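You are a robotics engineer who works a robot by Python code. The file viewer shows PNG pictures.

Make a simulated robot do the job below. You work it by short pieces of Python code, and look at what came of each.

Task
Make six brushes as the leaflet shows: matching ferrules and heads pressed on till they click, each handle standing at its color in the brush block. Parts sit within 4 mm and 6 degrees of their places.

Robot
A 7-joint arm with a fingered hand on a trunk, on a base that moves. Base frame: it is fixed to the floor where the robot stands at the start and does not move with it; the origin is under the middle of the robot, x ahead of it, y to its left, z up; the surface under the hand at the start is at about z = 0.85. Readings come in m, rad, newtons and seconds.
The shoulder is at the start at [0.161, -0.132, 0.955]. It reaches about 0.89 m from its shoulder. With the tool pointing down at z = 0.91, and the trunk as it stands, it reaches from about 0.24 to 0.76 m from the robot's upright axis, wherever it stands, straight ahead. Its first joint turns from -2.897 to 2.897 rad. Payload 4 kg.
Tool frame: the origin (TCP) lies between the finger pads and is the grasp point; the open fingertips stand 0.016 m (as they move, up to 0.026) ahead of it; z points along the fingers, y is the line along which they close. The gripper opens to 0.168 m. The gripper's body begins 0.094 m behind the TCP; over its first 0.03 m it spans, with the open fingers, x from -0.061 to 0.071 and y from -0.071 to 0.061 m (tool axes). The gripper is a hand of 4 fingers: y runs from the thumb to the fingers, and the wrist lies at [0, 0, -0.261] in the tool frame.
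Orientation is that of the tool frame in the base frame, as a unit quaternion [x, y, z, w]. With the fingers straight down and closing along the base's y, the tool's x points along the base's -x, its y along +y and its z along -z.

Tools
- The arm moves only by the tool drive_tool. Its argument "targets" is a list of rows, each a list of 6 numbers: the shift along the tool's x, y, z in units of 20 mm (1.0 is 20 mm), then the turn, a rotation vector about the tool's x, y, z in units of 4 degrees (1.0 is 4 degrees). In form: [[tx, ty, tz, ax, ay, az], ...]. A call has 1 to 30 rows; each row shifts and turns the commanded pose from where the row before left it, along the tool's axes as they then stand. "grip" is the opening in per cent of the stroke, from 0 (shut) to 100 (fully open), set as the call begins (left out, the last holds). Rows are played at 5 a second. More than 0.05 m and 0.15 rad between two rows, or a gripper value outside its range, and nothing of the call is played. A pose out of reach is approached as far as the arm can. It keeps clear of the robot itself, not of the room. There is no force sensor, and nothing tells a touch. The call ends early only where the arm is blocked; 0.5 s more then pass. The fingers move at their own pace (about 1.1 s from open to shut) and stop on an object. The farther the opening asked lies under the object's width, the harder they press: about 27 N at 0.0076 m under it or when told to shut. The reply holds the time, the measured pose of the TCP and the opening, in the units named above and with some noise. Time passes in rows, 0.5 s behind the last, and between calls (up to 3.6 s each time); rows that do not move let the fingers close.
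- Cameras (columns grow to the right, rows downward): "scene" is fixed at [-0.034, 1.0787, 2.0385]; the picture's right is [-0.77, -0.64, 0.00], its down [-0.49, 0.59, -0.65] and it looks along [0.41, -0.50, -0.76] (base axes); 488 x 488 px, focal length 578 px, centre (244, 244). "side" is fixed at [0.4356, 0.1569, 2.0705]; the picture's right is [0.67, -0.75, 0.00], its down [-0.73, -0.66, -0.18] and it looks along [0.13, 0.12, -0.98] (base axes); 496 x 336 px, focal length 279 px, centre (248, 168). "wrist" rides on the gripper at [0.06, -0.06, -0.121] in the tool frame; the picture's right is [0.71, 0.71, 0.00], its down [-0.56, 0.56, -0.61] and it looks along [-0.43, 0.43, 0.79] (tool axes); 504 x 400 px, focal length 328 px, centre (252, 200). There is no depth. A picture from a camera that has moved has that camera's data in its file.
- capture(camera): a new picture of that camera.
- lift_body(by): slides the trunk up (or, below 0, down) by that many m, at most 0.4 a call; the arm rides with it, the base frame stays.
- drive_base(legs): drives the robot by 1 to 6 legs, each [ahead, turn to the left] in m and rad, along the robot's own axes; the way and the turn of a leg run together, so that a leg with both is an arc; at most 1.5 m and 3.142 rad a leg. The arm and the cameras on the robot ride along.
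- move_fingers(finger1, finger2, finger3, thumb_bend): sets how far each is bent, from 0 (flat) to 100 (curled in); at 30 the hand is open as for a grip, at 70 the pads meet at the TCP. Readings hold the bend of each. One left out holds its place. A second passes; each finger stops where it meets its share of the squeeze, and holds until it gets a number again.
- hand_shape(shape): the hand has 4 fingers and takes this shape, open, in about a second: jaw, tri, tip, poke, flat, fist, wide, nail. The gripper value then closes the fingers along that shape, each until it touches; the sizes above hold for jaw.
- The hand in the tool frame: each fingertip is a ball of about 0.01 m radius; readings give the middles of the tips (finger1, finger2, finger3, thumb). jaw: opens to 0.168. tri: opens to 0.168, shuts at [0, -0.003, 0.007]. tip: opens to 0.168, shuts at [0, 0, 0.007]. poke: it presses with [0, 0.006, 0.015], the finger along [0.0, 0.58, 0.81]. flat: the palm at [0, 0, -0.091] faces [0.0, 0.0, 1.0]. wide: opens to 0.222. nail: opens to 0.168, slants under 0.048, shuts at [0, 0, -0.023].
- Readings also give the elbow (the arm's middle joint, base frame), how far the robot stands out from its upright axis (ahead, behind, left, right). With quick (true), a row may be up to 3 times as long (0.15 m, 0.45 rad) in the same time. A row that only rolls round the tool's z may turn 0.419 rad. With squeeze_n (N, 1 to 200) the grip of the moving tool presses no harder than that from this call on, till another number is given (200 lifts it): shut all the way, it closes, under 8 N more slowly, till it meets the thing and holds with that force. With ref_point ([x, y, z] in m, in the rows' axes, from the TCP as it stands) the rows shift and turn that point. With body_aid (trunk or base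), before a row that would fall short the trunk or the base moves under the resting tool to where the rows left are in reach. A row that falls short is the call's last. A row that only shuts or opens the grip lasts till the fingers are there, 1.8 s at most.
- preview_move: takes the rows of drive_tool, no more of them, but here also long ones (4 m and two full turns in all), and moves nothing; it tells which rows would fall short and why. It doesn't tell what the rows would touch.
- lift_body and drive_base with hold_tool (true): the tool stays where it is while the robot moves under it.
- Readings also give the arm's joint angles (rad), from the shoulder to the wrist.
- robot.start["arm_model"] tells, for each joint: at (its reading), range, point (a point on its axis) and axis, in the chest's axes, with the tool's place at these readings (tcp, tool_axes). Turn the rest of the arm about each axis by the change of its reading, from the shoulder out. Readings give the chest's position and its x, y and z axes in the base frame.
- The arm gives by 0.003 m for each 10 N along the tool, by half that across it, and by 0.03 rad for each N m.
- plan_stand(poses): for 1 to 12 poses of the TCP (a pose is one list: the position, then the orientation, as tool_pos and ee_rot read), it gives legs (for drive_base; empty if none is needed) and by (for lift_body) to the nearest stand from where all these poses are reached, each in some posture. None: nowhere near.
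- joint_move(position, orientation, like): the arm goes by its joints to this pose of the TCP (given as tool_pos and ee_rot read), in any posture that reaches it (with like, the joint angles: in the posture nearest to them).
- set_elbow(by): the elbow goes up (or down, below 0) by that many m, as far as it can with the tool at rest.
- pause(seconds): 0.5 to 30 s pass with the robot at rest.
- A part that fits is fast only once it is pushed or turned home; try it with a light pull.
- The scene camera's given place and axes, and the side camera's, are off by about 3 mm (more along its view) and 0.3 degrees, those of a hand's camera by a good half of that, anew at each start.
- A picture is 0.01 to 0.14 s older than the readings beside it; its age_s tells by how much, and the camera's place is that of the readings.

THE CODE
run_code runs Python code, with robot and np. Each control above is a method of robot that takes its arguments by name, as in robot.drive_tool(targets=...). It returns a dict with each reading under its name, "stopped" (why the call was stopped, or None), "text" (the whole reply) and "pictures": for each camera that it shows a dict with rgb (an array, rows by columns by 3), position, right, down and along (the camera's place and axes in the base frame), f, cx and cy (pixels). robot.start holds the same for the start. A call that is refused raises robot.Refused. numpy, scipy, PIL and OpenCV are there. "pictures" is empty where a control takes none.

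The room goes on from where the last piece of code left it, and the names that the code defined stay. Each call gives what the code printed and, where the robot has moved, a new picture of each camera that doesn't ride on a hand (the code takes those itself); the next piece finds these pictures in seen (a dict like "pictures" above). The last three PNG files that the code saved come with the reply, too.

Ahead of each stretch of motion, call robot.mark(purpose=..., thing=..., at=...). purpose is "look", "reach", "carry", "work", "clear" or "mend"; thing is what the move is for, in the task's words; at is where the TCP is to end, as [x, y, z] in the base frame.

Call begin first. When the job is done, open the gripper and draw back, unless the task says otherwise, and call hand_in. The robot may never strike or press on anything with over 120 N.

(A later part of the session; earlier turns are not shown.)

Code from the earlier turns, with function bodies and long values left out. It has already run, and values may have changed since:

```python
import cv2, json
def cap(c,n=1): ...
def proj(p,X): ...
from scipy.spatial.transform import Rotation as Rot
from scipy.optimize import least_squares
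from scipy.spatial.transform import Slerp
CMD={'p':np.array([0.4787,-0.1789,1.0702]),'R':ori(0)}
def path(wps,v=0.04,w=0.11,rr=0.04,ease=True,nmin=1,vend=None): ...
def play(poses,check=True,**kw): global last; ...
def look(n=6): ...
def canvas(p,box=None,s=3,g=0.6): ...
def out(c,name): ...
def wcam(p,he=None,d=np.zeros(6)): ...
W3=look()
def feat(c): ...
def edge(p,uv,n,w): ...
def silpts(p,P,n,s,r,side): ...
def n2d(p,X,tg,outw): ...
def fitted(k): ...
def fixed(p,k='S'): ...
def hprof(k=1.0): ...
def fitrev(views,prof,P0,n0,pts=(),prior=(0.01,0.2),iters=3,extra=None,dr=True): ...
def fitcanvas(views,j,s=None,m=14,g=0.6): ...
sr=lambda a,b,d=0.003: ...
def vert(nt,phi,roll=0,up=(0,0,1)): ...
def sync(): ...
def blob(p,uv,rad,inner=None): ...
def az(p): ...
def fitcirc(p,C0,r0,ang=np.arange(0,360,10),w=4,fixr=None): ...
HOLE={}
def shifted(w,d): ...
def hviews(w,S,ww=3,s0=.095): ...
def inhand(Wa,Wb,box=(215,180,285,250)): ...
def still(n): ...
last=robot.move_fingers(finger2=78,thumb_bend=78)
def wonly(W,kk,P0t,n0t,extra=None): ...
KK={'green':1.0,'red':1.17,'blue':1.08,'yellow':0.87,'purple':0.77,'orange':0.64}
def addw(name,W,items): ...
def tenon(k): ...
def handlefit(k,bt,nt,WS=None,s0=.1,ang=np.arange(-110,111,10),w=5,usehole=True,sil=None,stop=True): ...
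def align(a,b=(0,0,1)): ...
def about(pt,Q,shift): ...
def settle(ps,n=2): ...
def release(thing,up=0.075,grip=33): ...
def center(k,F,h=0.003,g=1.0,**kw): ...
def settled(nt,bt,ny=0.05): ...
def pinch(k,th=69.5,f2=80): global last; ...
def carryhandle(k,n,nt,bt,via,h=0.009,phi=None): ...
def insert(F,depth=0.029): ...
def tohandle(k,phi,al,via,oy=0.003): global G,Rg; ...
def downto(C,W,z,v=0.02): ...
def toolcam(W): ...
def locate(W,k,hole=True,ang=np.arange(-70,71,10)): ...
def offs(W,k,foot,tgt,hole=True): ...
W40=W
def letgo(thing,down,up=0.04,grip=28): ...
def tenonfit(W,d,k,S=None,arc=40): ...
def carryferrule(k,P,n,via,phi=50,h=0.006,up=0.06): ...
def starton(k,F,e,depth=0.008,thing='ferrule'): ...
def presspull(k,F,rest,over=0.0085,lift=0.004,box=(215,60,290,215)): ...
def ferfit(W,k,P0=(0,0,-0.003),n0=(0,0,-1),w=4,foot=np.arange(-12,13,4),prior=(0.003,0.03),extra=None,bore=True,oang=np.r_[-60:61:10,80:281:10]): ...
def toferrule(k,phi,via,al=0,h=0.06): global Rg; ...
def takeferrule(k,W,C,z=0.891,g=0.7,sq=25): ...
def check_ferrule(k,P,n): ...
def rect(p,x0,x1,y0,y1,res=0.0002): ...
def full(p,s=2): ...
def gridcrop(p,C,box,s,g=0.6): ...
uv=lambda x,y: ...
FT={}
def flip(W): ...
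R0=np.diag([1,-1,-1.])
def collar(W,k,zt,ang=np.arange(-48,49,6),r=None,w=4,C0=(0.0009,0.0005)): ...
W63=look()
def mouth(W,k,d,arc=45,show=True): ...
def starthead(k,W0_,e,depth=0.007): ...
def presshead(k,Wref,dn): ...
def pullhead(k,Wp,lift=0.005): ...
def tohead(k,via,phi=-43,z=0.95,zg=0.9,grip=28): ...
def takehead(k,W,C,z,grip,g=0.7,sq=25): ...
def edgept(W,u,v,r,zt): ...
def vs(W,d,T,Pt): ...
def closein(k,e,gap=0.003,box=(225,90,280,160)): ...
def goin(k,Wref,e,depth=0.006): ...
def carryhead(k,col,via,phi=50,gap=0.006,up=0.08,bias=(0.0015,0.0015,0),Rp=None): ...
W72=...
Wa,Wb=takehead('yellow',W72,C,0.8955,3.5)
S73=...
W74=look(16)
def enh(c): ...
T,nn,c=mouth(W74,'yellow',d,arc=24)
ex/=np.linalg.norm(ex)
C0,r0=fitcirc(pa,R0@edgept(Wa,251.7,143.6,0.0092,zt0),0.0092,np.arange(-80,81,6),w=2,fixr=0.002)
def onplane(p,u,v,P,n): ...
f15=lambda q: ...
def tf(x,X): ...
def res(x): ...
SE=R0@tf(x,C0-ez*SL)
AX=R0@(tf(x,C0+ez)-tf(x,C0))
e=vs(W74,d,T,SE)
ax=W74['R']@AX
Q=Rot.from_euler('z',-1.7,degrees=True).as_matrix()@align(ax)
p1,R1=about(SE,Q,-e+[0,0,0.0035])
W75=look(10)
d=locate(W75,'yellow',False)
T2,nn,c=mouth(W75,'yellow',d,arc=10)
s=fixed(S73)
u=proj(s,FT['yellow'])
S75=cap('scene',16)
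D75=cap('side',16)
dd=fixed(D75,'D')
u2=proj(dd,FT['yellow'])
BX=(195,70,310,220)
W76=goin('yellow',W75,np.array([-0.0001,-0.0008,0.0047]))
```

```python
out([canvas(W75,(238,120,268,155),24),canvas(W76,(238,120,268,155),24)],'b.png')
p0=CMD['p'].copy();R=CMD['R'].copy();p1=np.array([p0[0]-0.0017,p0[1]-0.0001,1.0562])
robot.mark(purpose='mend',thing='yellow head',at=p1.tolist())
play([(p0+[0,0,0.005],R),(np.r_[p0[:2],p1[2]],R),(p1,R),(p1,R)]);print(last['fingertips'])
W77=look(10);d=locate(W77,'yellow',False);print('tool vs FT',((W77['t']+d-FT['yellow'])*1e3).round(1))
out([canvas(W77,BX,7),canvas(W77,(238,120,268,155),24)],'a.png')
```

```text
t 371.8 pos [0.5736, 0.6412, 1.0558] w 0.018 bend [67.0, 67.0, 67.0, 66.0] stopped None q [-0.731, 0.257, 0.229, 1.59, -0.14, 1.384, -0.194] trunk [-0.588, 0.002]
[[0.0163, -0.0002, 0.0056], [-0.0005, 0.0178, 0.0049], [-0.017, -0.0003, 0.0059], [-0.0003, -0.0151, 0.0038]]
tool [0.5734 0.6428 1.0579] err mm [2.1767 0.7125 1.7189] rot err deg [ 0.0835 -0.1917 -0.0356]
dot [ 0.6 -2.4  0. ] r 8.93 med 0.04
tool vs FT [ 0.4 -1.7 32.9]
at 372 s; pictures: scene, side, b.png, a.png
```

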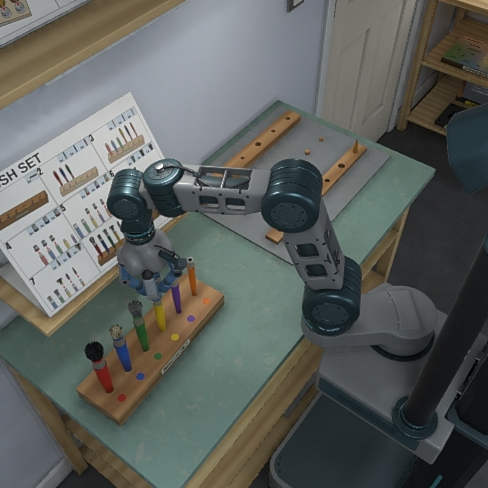

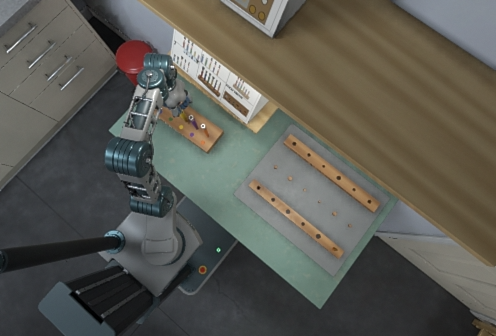

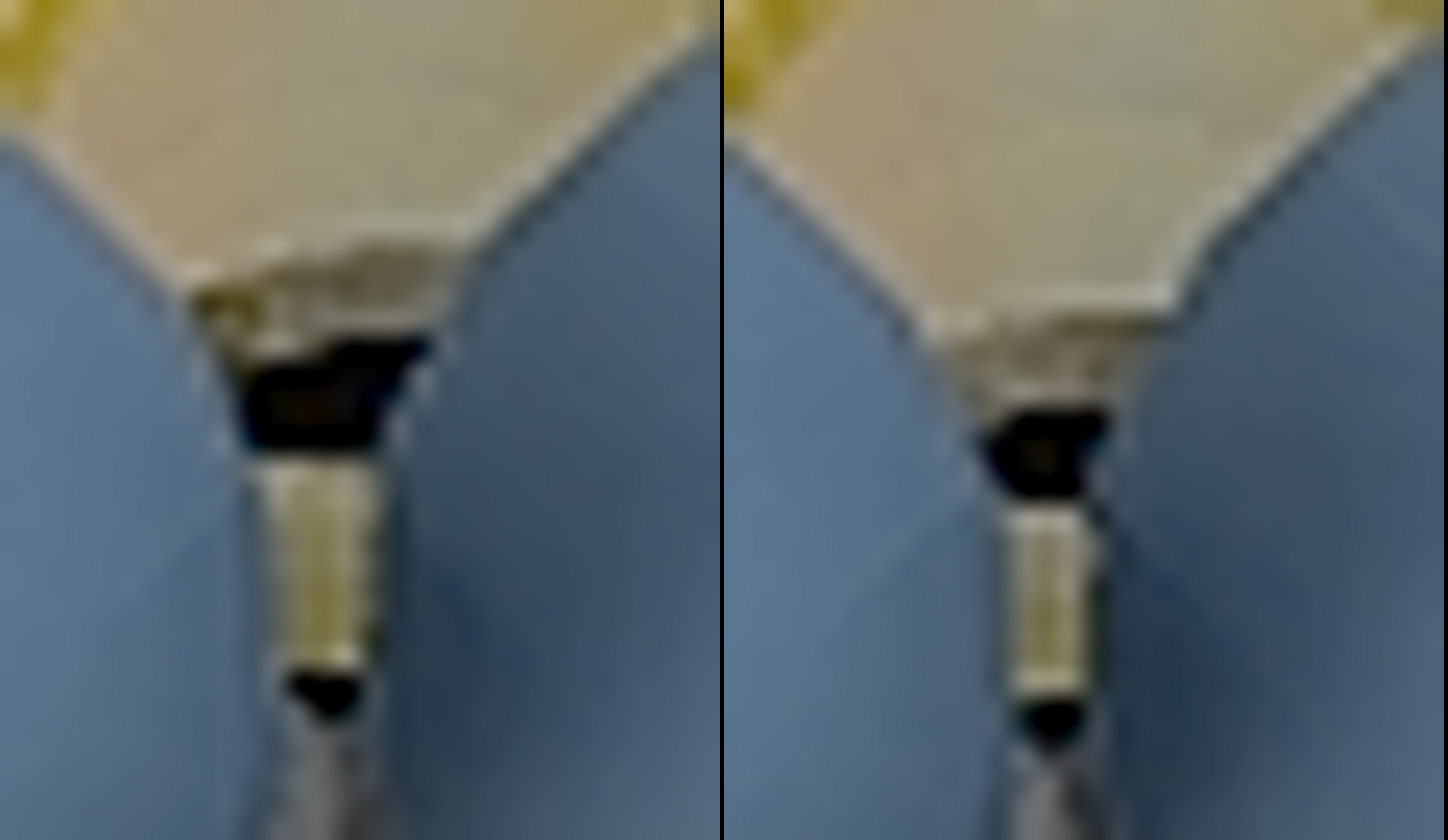

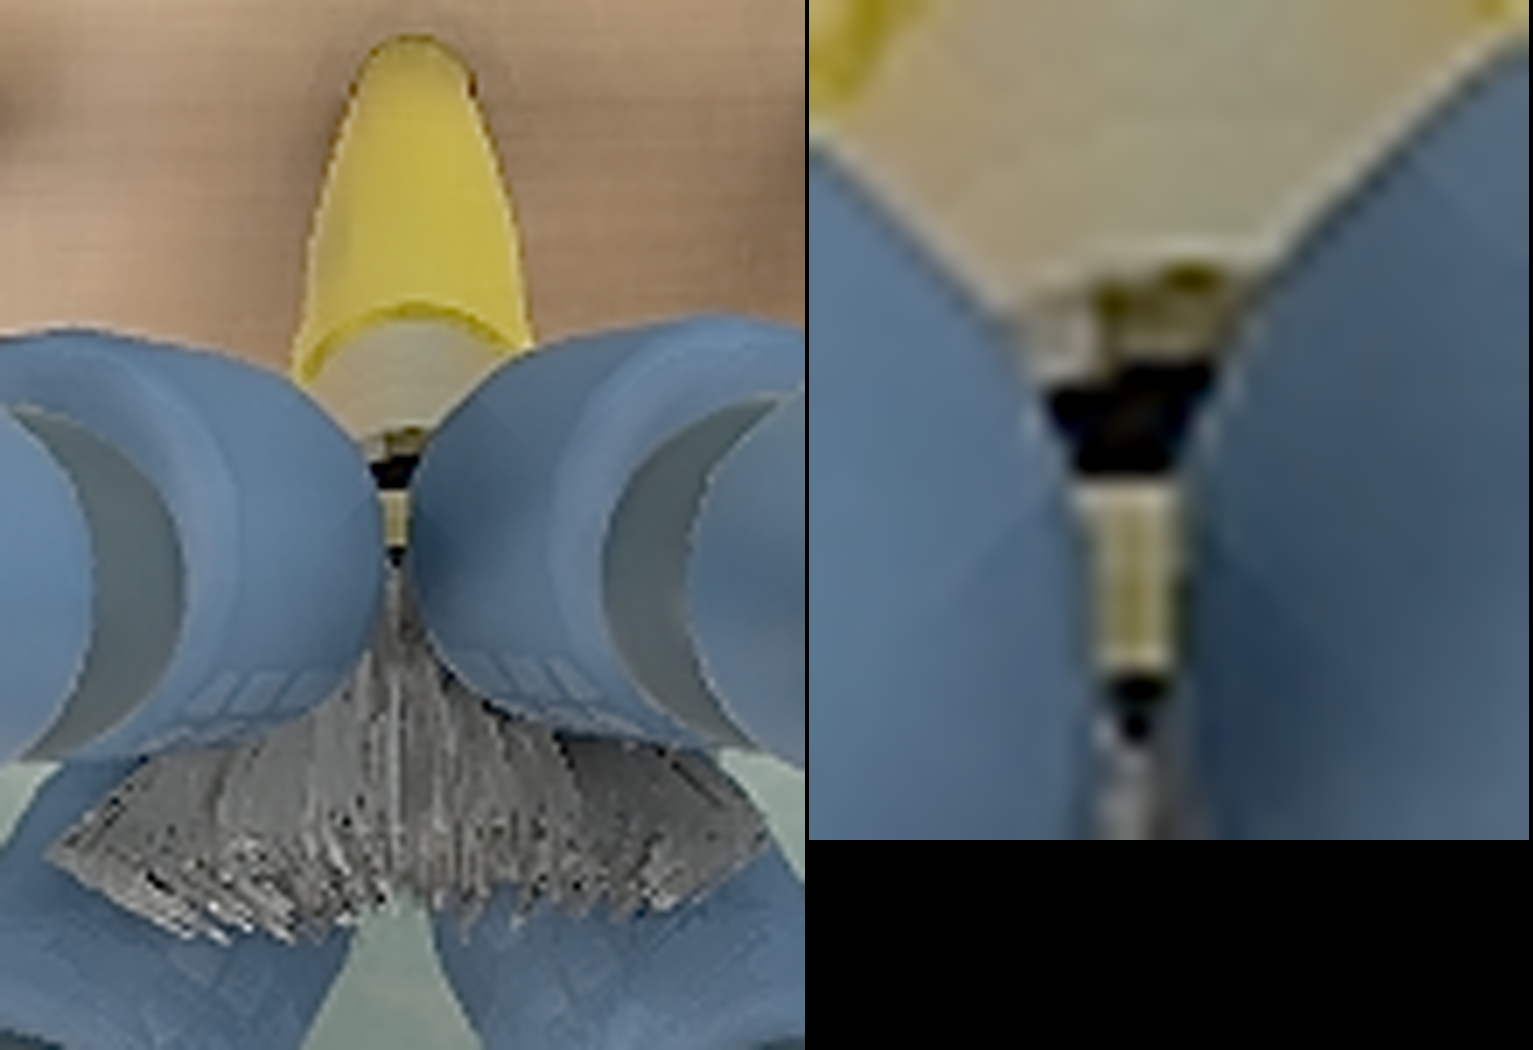

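```python
W78=look(24)
def enh2(W,box,s,k=3.0,sig=3):
    c=canvas(W,box,s,0.7);im=c['im'].astype(np.float32).mean(-1);bl=cv2.GaussianBlur(im,(0,0),sig*s);x=np.clip(128+(im-bl)*k,0,255).astype(np.uint8);c['im']=np.dstack([x]*3);return c
out([enh2(W_,(234,140,270,208),16) for W_ in(Wa,W74,W78)],'a.png')
for W_ in (W76,W78): print(np.round(W_['rgbf'][137:144,247:257].mean(-1)).astype(int))
T3,nn,c=mouth(W78,'yellow',d,arc=10)
out([canvas(W40,(215,60,290,160),10),canvas(W3,None,2)],'b.png')
p=flip(W63)
for r in(0.008,0.009,0.010):
    C_,r_=fitcirc(p,R0@edgept(W63,251,116.2,r,0.046),r,np.arange(-54,55,4),w=1.5,fixr=0.003);print(R0@C_*1e3,r_,fitcirc.med)
```

```text
tool [0.5734 0.6428 1.0579] err mm [2.1767 0.7125 1.7189] rot err deg [ 0.0835 -0.1917 -0.0356]
[[48 39 21  0  0  0  0 28 28 30]
 [50 20  0  0  1  0  6 33 29 29]
 [48 42  1  0  1  0 23 28 28 28]
 [51 45 22  0  0  0 24 26 28 27]
 [44 38 46 74 71 65 10 25 25 25]
 [43 37 32 59 55 65 32 15 25 24]
 [44 38 31 57 51 62 29 15 19 24]]
[[59  1  0  0  1  1  1 37 32 31]
 [54 28  0  1  0  0  8 37 30 30]
 [49 40  0  0  0  0 19 29 29 29]
 [51 41 72 72 75 79 40 25 29 29]
 [44 35 52 65 61 70 31 23 28 28]
 [46 37 31 59 53 62 30 16 27 27]
 [45 39 32 59 54 63 31 16 21 26]]
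fit P [0.5737 0.6422 1.025 ] n [0.001  0.0029 1.    ] lean deg 0.2 sd mm [0.28 0.39 0.4 ] sd deg [0.24 0.23] dr [1.09 0.01] med px [0.11 0.64]
mouth - FT mm [ 0.1  0.1 -0. ]
[ 0.9572 -1.4619 46.    ] 0.010202600419672577 0.053230299408462856
[ 0.9573 -1.4601 46.    ] 0.010203645128328859 0.05421582047782736
[ 0.9511 -1.4561 46.    ] 0.01021028162263505 0.05050802704596413
at 372 s; pictures: a.png, b.png
```

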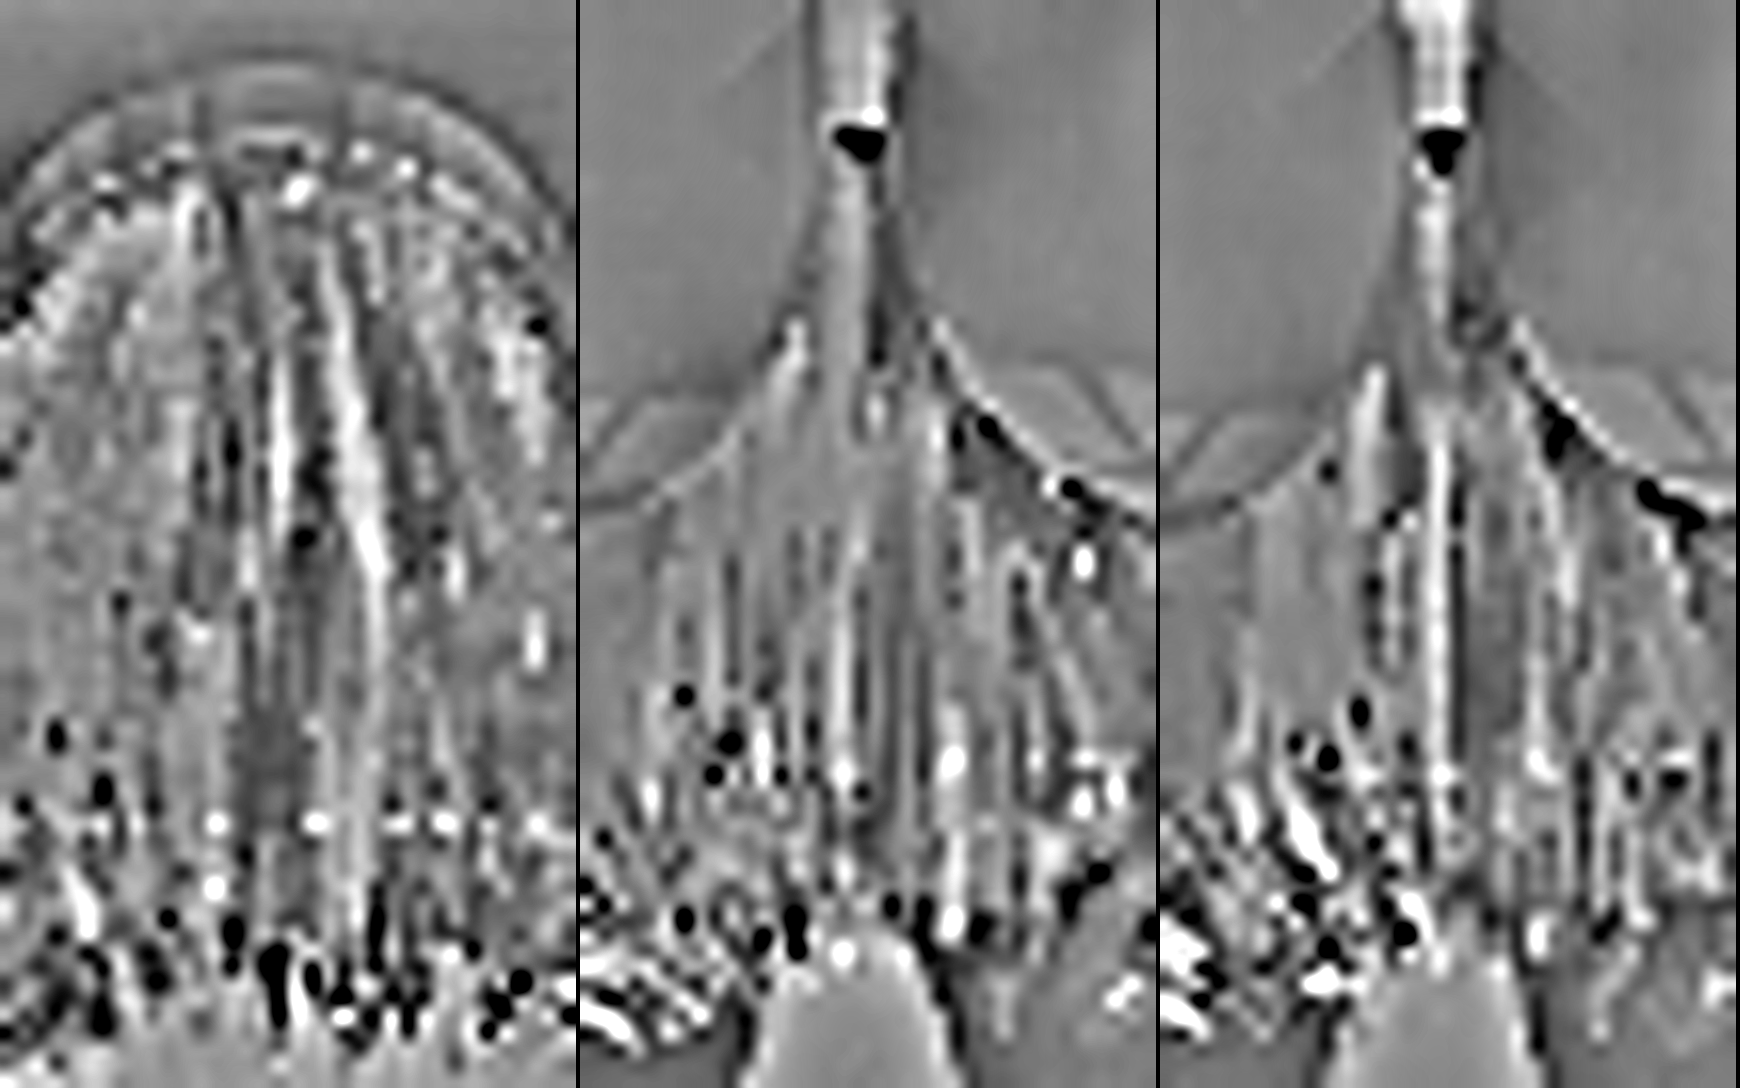

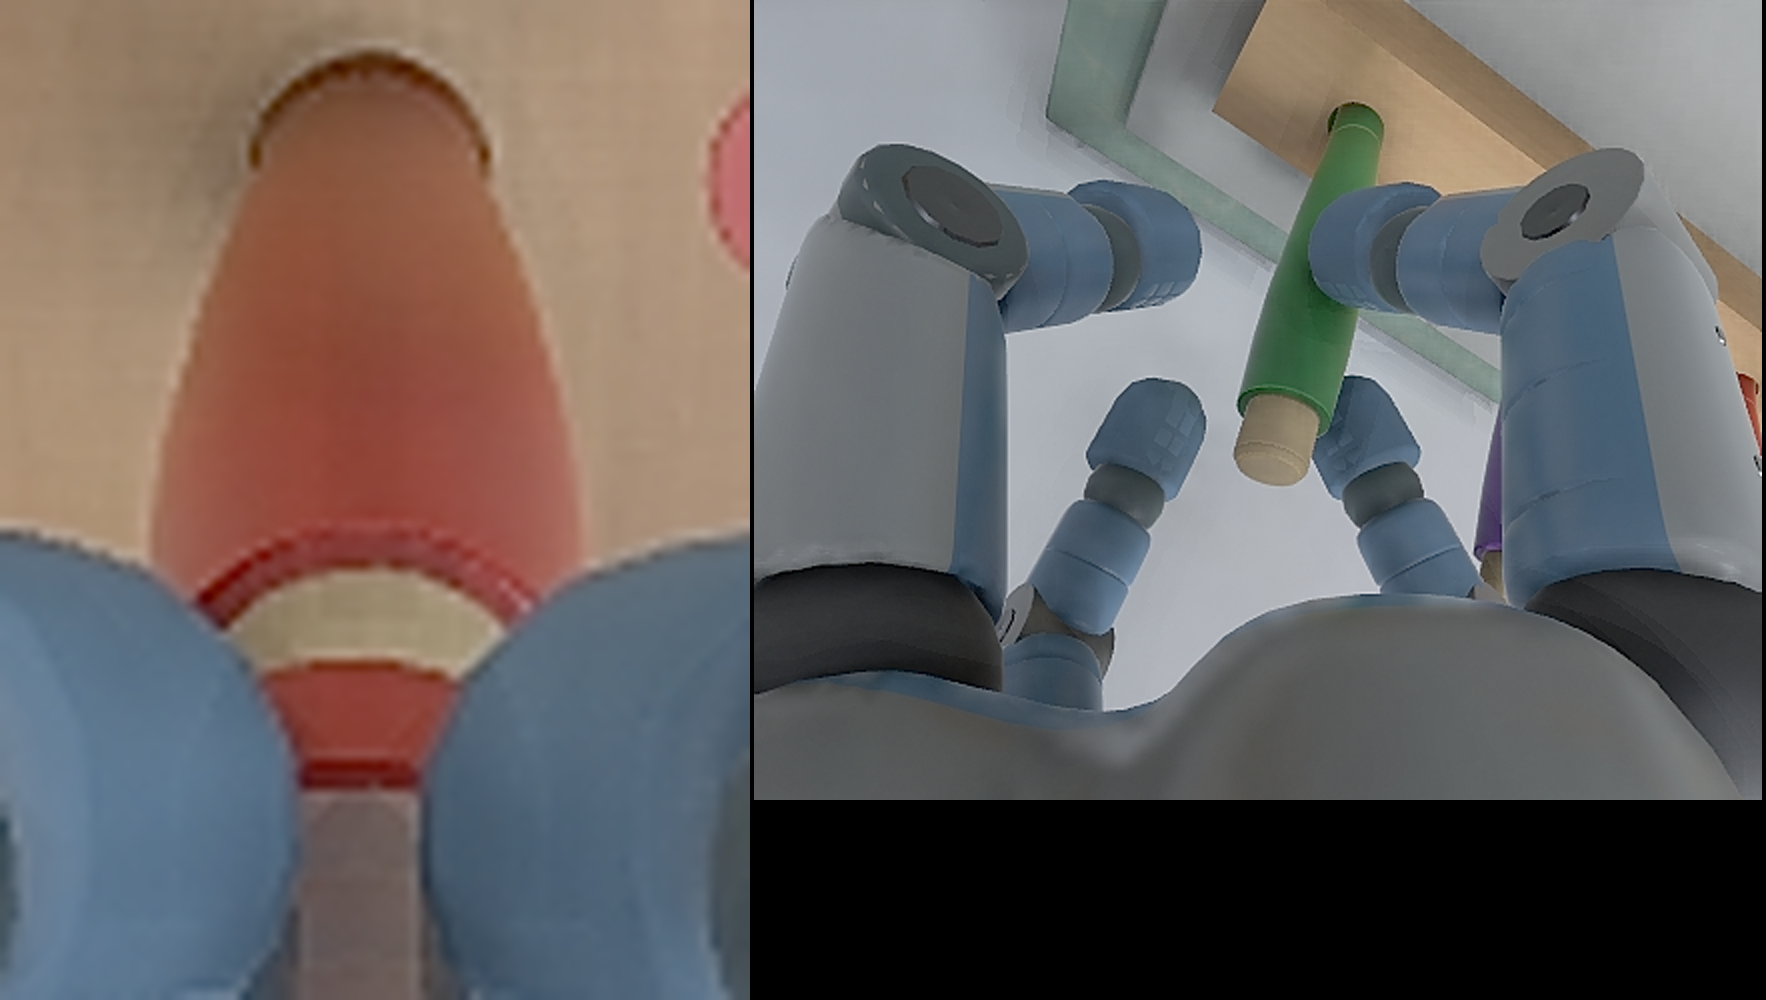

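```python
SE=edgept(W78,250,139.9,0.007,0.0295)+[0,0,0.0015];print(SE*1e3)
rgt=CMD['R']@R0@ex;rgt[2]=0;rgt/=np.linalg.norm(rgt);awy=np.array([rgt[1],-rgt[0],0])
Q=Rot.from_euler('z',1.7,degrees=True).as_matrix()@align(np.array([0,0,1])+rgt*np.tan(np.radians(3.2)))
p0=CMD['p'].copy();Rc=CMD['R'].copy()
p1,R1=about(SE,Q,rgt*0.0022-awy*0.0002+[0,0,0.0012])
robot.mark(purpose='mend',thing='yellow head',at=p1.tolist())
play(settle([(p0+[0,0,0.0012],Rc)]+[(p0+[0,0,0.0012]+(p1-p0-[0,0,0.0012])*t,Slerp([0,1],Rot.from_matrix([Rc,R1]))([t]).as_matrix()[0]) for t in(0.5,1)],1))
W79=look(16);d=locate(W79,'yellow',False);print('tool vs FT',((W79['t']+d-FT['yellow'])*1e3).round(1))
T3,nn,c=mouth(W79,'yellow',d,arc=10);print(vs(W79,d,T3,SE)*1e3)
out([canvas(W79,BX,7),canvas(W79,(230,110,275,155),20)],'a.png')
```

```text
[-0.7465 -0.1016 31.    ]
t 373.0 pos [0.5727, 0.6426, 1.0558] w 0.018 bend [67.0, 67.0, 67.0, 66.0] stopped None q [-0.716, 0.305, 0.215, 1.609, -0.337, 1.353, -0.103] trunk [-0.588, 0.002]
tool [0.5729 0.6424 1.0581] err mm [ 1.8423 -0.1568  0.6709] rot err deg [ 0.0455 -0.0854  0.1265]
dot [ 1.7 -1.9  0. ] r 8.90 med 0.03
tool vs FT [ 1.  -1.6 33.1]
fit P [0.573  0.6413 1.025 ] n [-0.0037 -0.0057  1.    ] lean deg 0.4 sd mm [0.26 0.37 0.4 ] sd deg [0.24 0.22] dr [0.86 0.01] med px [0.15 0.13]
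mouth - FT mm [-0.6 -0.8 -0. ]
[-0.2088  0.0776  2.1408]
at 373 s; pictures: scene, side, a.png
```

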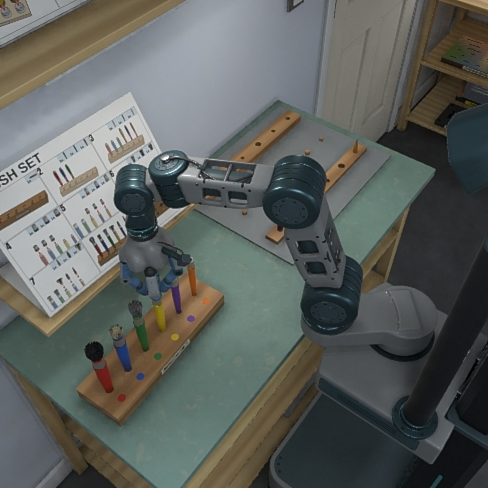

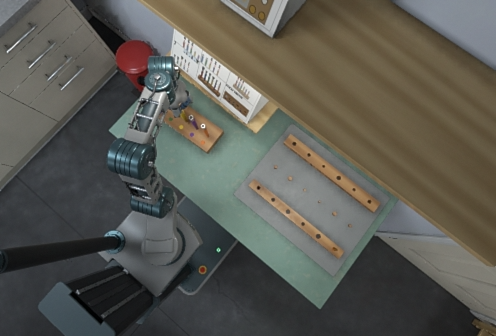

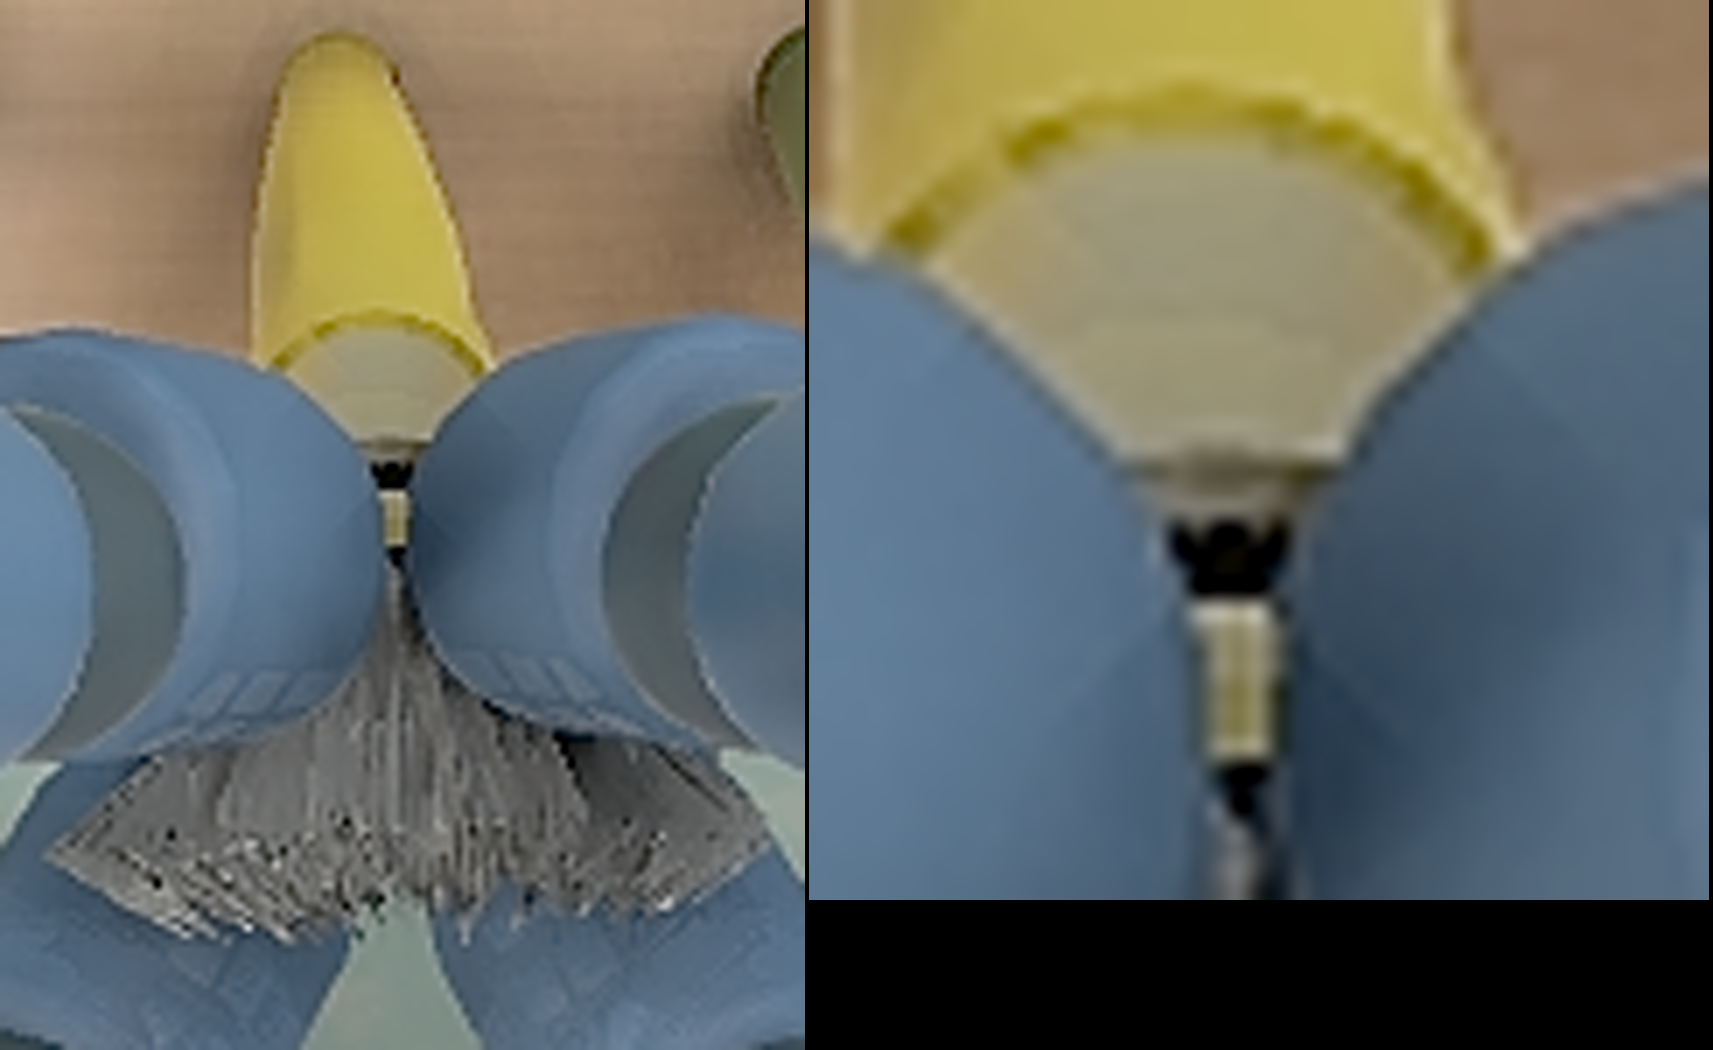

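```python
robot.mark(purpose='work',thing='yellow head',at=(CMD['p']-[0,0,0.015]).tolist())
W80=goin('yellow',W79,np.array([0.0002,0.0,0.002]),depth=0.0045)
```

```text
t 374.4 pos [0.5717, 0.6431, 1.0514] w 0.018 bend [67.0, 67.0, 67.0, 66.0] stopped None q [-0.749, 0.349, 0.222, 1.62, -0.314, 1.337, -0.134] trunk [-0.588, 0.002]
[[0.0163, -0.0002, 0.0056], [-0.0005, 0.0178, 0.0049], [-0.017, -0.0003, 0.0059], [-0.0003, -0.0151, 0.0038]]
tool [0.5732 0.642  1.0523] err mm [ 2.4118 -0.5747  1.4385] rot err deg [-0.062  -0.1556  0.0653]
dot [ 0.3 -1.2  0. ] r 8.90 med 0.03
tool vs FT [-0.1 -1.3 27.3]
at 374 s; pictures: scene, side, a.png
```

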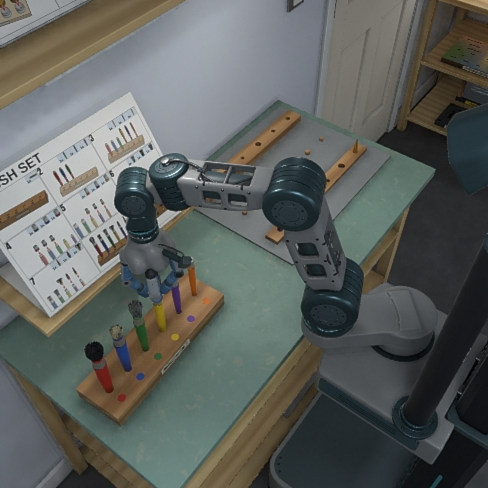

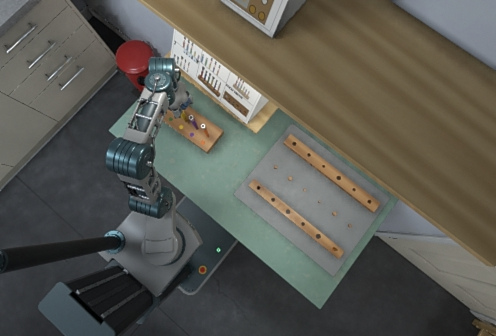

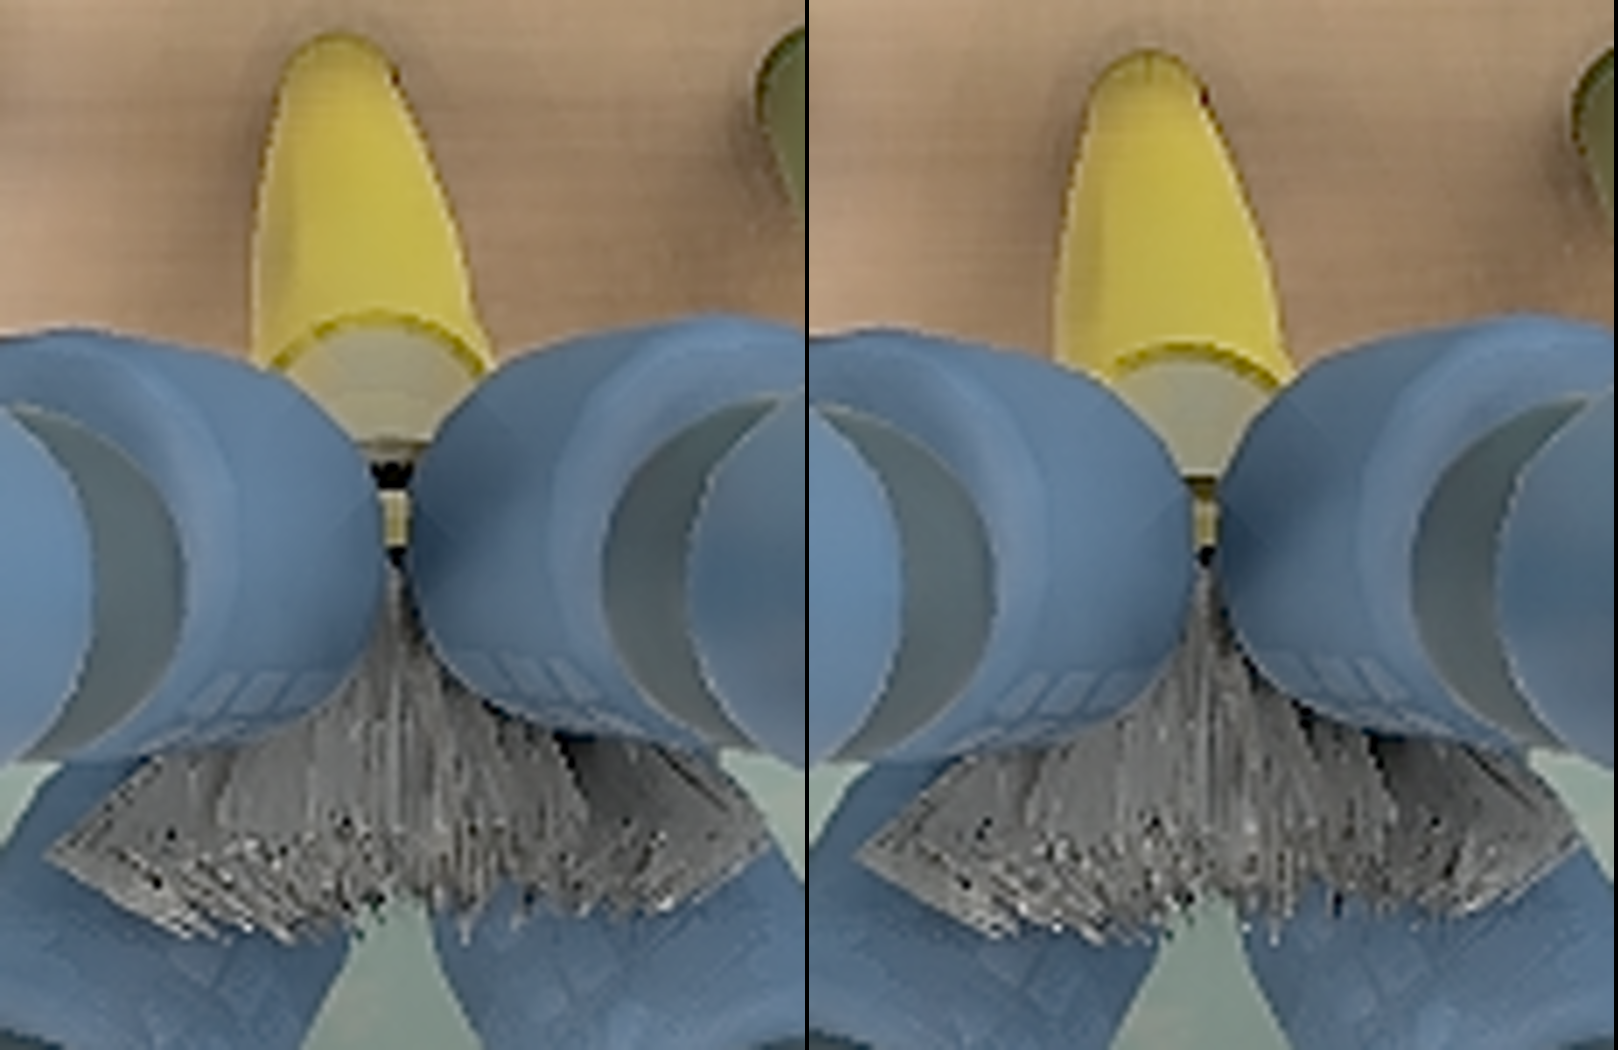

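```python
Wp=presshead('yellow',W80,0.016)
```

```text
t 375.6 pos [0.5736, 0.6413, 1.0423] w 0.0185 bend [68.0, 67.0, 67.0, 66.0] stopped None q [-0.749, 0.344, 0.223, 1.649, -0.278, 1.3, -0.169] trunk [-0.588, 0.002]
[[0.0163, -0.0002, 0.0056], [-0.0005, 0.0178, 0.0049], [-0.017, -0.0003, 0.0059], [-0.0003, -0.0151, 0.0038]]
tool [0.5727 0.6423 1.0443] err mm [ 1.9184 -0.2306  9.3927] rot err deg [ 0.3858 -0.4902  0.1836]
dot [ 1.3 -2.   0. ] r 8.92 med 0.03
tool vs FT [ 0.5 -1.7 19.3]
at 376 s; pictures: scene, side, a.png
```

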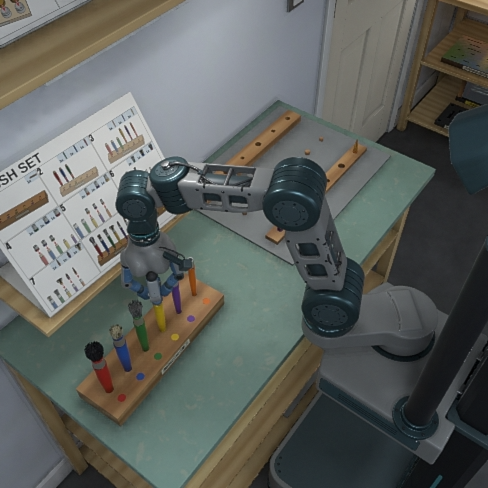

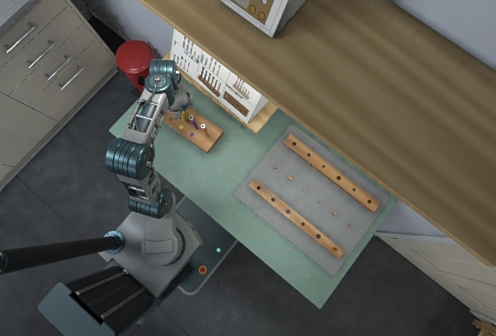

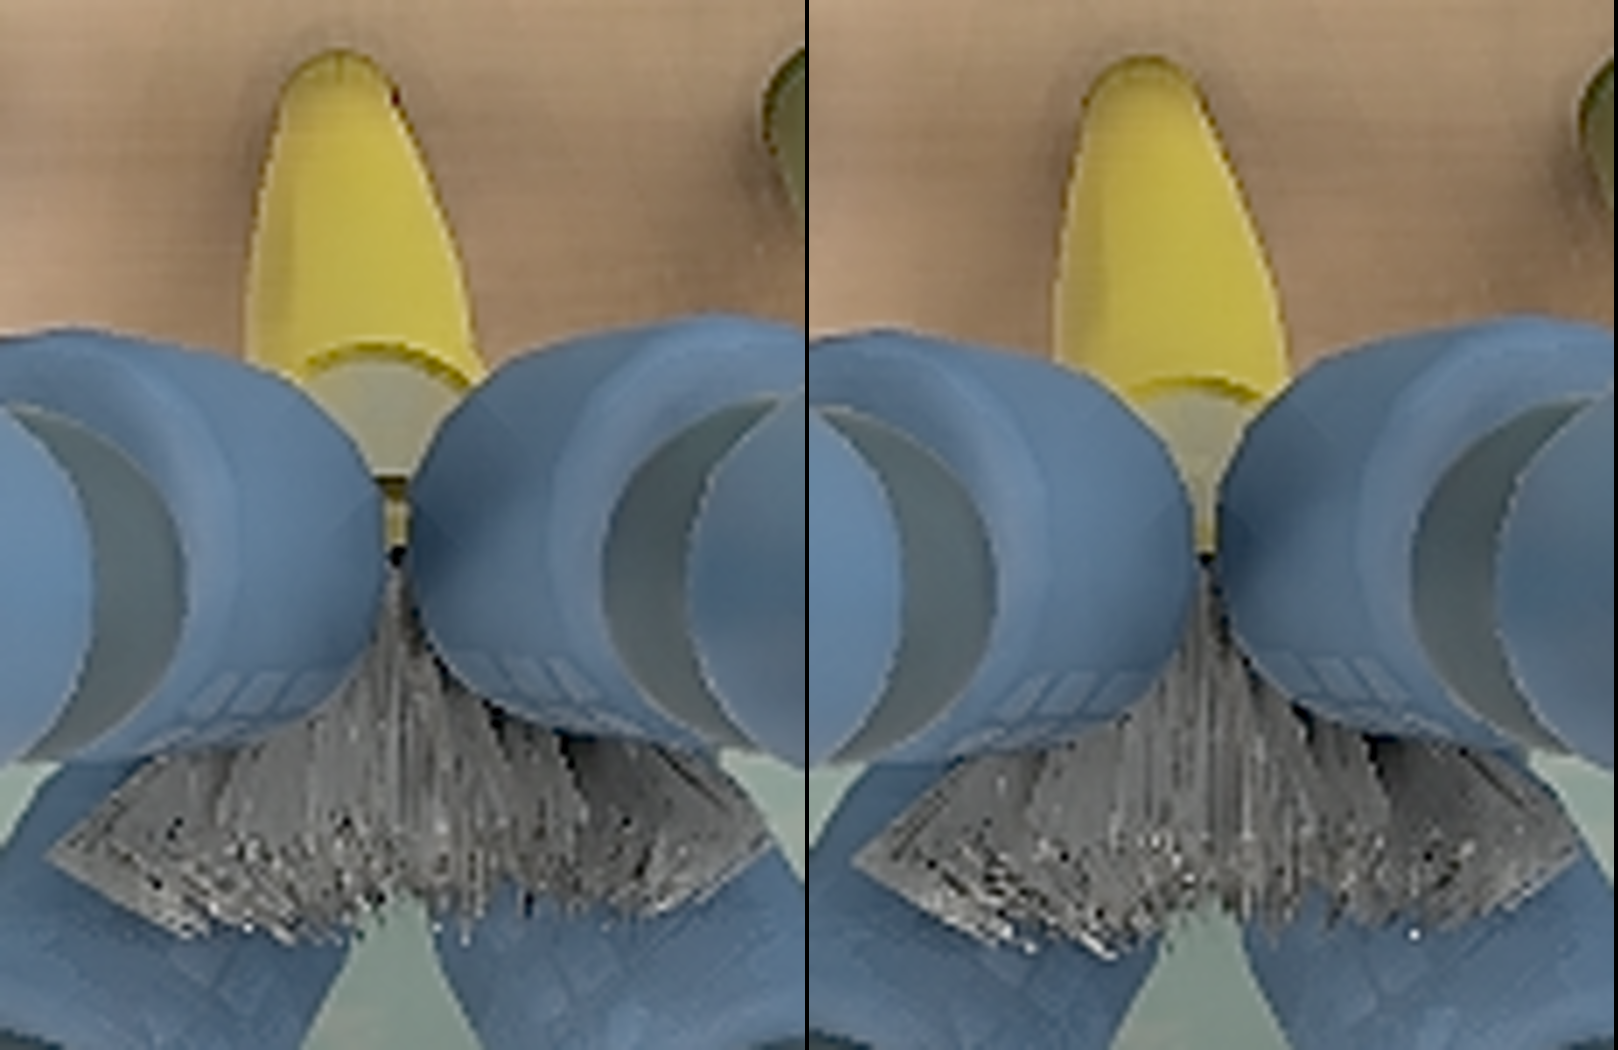

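```python
Wl=pullhead('yellow',Wp,0.005)
d=locate(Wl,'yellow',False)
out([canvas(Wl,(195,175,225,210),22,0.7),canvas(Wl,(283,172,313,207),22,0.7)],'b.png')
hp=hprof(KK['yellow']);V=[dict(p=shifted(wcam(Wl),d),sil=[(sr(.05,.125,.004),1),(sr(.05,.125,.004),-1)],w=3)]
Pl,nl=fitrev(V,lambda s:hp(s+0.0212),FT['yellow']+[0,0,0.004],[0,0,1],dr=0.001,extra=lambda P,n:np.r_[(P-n*0.136-HOLE['yellow'])[:2]/0.0007,(P[2]-1.029)/0.0004,(P[0]-0.5736)/0.001])
```

```text
t 376.6 pos [0.5723, 0.6425, 1.0465] w 0.0184 bend [68.0, 67.0, 67.0, 66.0] stopped None q [-0.745, 0.344, 0.223, 1.632, -0.302, 1.323, -0.147] trunk [-0.588, 0.002]
[[0.0163, -0.0002, 0.0056], [-0.0005, 0.0178, 0.0049], [-0.017, -0.0003, 0.0059], [-0.0003, -0.0151, 0.0038]]
tool [0.5725 0.6423 1.0475] err mm [ 1.6434 -0.3028  0.2125] rot err deg [ 0.1344 -0.029   0.0187]
dot [ 2.  -1.8  0. ] r 8.89 med 0.04
tool vs FT [ 0.8 -1.6 22.5]
dot [ 2.  -1.8  0. ] r 8.89 med 0.04
fit P [0.5743 0.6413 1.029 ] n [ 0.006  -0.0029  1.    ] lean deg 0.4 sd mm [1.21 0.38 0.4 ] sd deg [0.58 0.21] dr [0.93] med px [0.12]
at 377 s; pictures: scene, side, a.png, b.png
```

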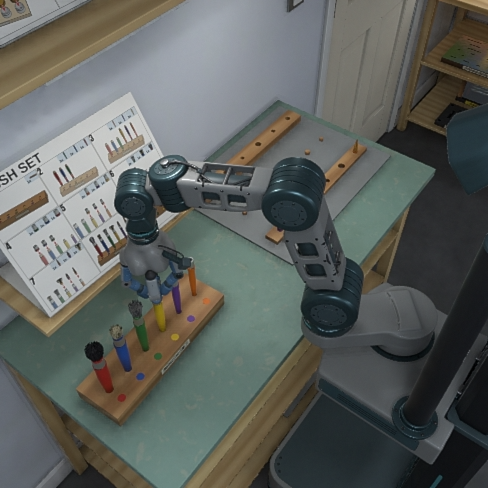

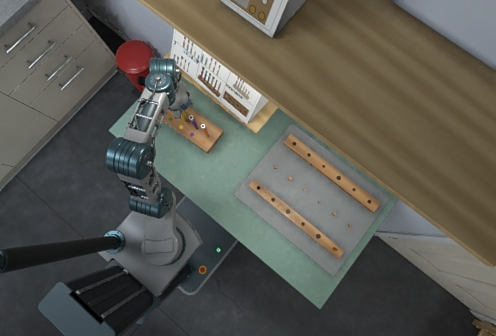

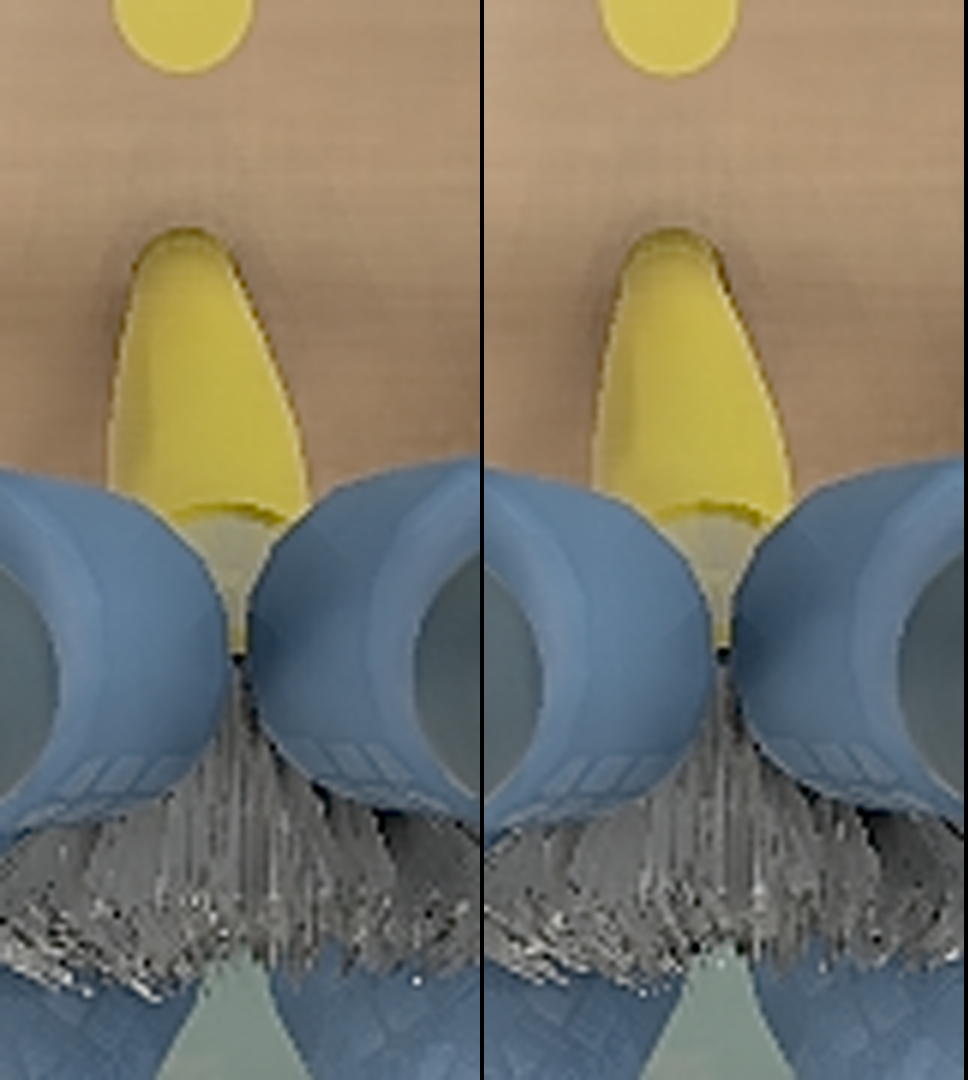

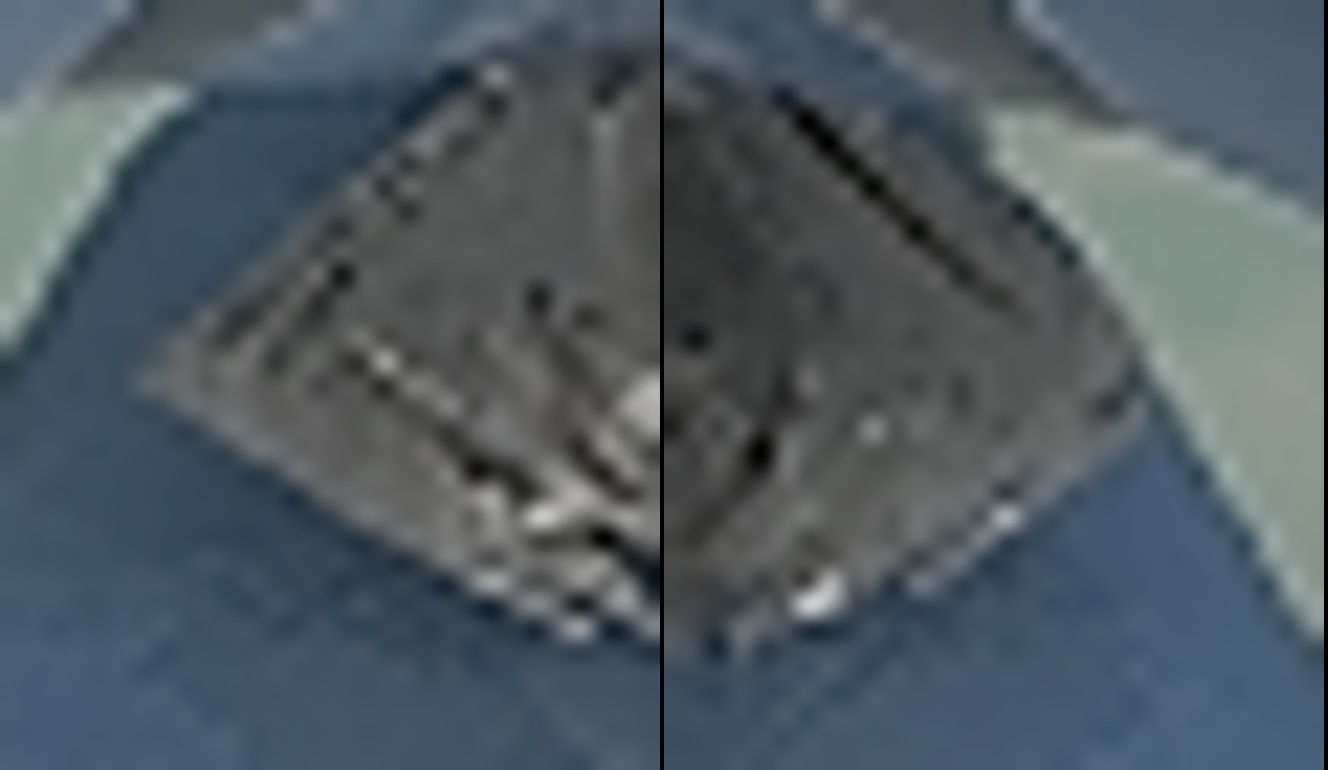

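```python
print('ferrule band shift px',inhand(Wp,Wl,(240,116,262,134)),'fan',inhand(Wp,Wl,(225,175,280,205)))
for W_ in(Wp,Wl): print(np.round((W_['rgbf'][120:130,249:252,0]-W_['rgbf'][120:130,249:252,2]).mean(1)).astype(int),np.round((W_['rgbf'][140:152,251,0]-W_['rgbf'][140:152,251,2])).astype(int),np.round(W_['rgbf'][140:152,251,1]).astype(int))
wl=shifted(wcam(Wl),d);wa=wcam(Wa)
FA=[(198.75,191.6),(300.4,196.25),(293.05,189.9)];FB=[(201.3,192.3),(305.1,190.4),(298.95,185.9)]
Ca=Wa['t']+Wa['R']@R0@C0
for yaw0 in(90.2,92.6):
    t=np.radians(yaw0);a1=np.array([np.cos(t),np.sin(t),0]);a2=np.array([np.sin(t),-np.cos(t),0])
    Xh=np.array([onplane(wa,*f,Ca+a2*o,a2)-Ca for f,o in zip(FA,(0,0.001,-0.001))])
    def rs(x):
        Y=Pl+x[:3]+(align([0,0,1],nl)@Rot.from_euler('z',x[3]).apply(Xh).T).T
        return np.r_[(proj(wl,Y)-FB).ravel()/0.5,x[:3]/0.001]
    so=least_squares(rs,np.zeros(4),x_scale=[1e-3]*3+[1e-2]);print(yaw0,'->',yaw0+np.degrees(so.x[3]),so.x[:3]*1e3,so.fun.round(1),'heights',Xh[:,2]*1e3)
```

```text
ferrule band shift px [0.44 0.13] fan [ 0.66 -0.36]
[93 92 90 84 74 62 45 32 28 26] [20 18 17 21 28 33 33 29 20  0 -3 -6] [62 62 61 62 59 53 54 54 52  0  1 27]
[95 95 92 87 78 65 48 36 32 30] [21 19 18 25 34 38 34 24  0 -3 -7 -8] [64 64 63 66 57 58 56 70  0  3 10 40]
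90.2 -> 95.28710773976366 [-2.5265  0.6458  1.6496] [ 2.   0.1  0.6  1.5 -2.8 -1.4 -2.5  0.6  1.6] heights [26.5992 26.1297 24.4208]
92.6 -> 97.31063029700167 [-2.4396  0.6702  1.502 ] [ 1.8  0.   0.7  1.5 -2.7 -1.3 -2.4  0.7  1.5] heights [25.331  27.2965 25.4516]
at 377 s; pictures: none, as the robot has not moved
```

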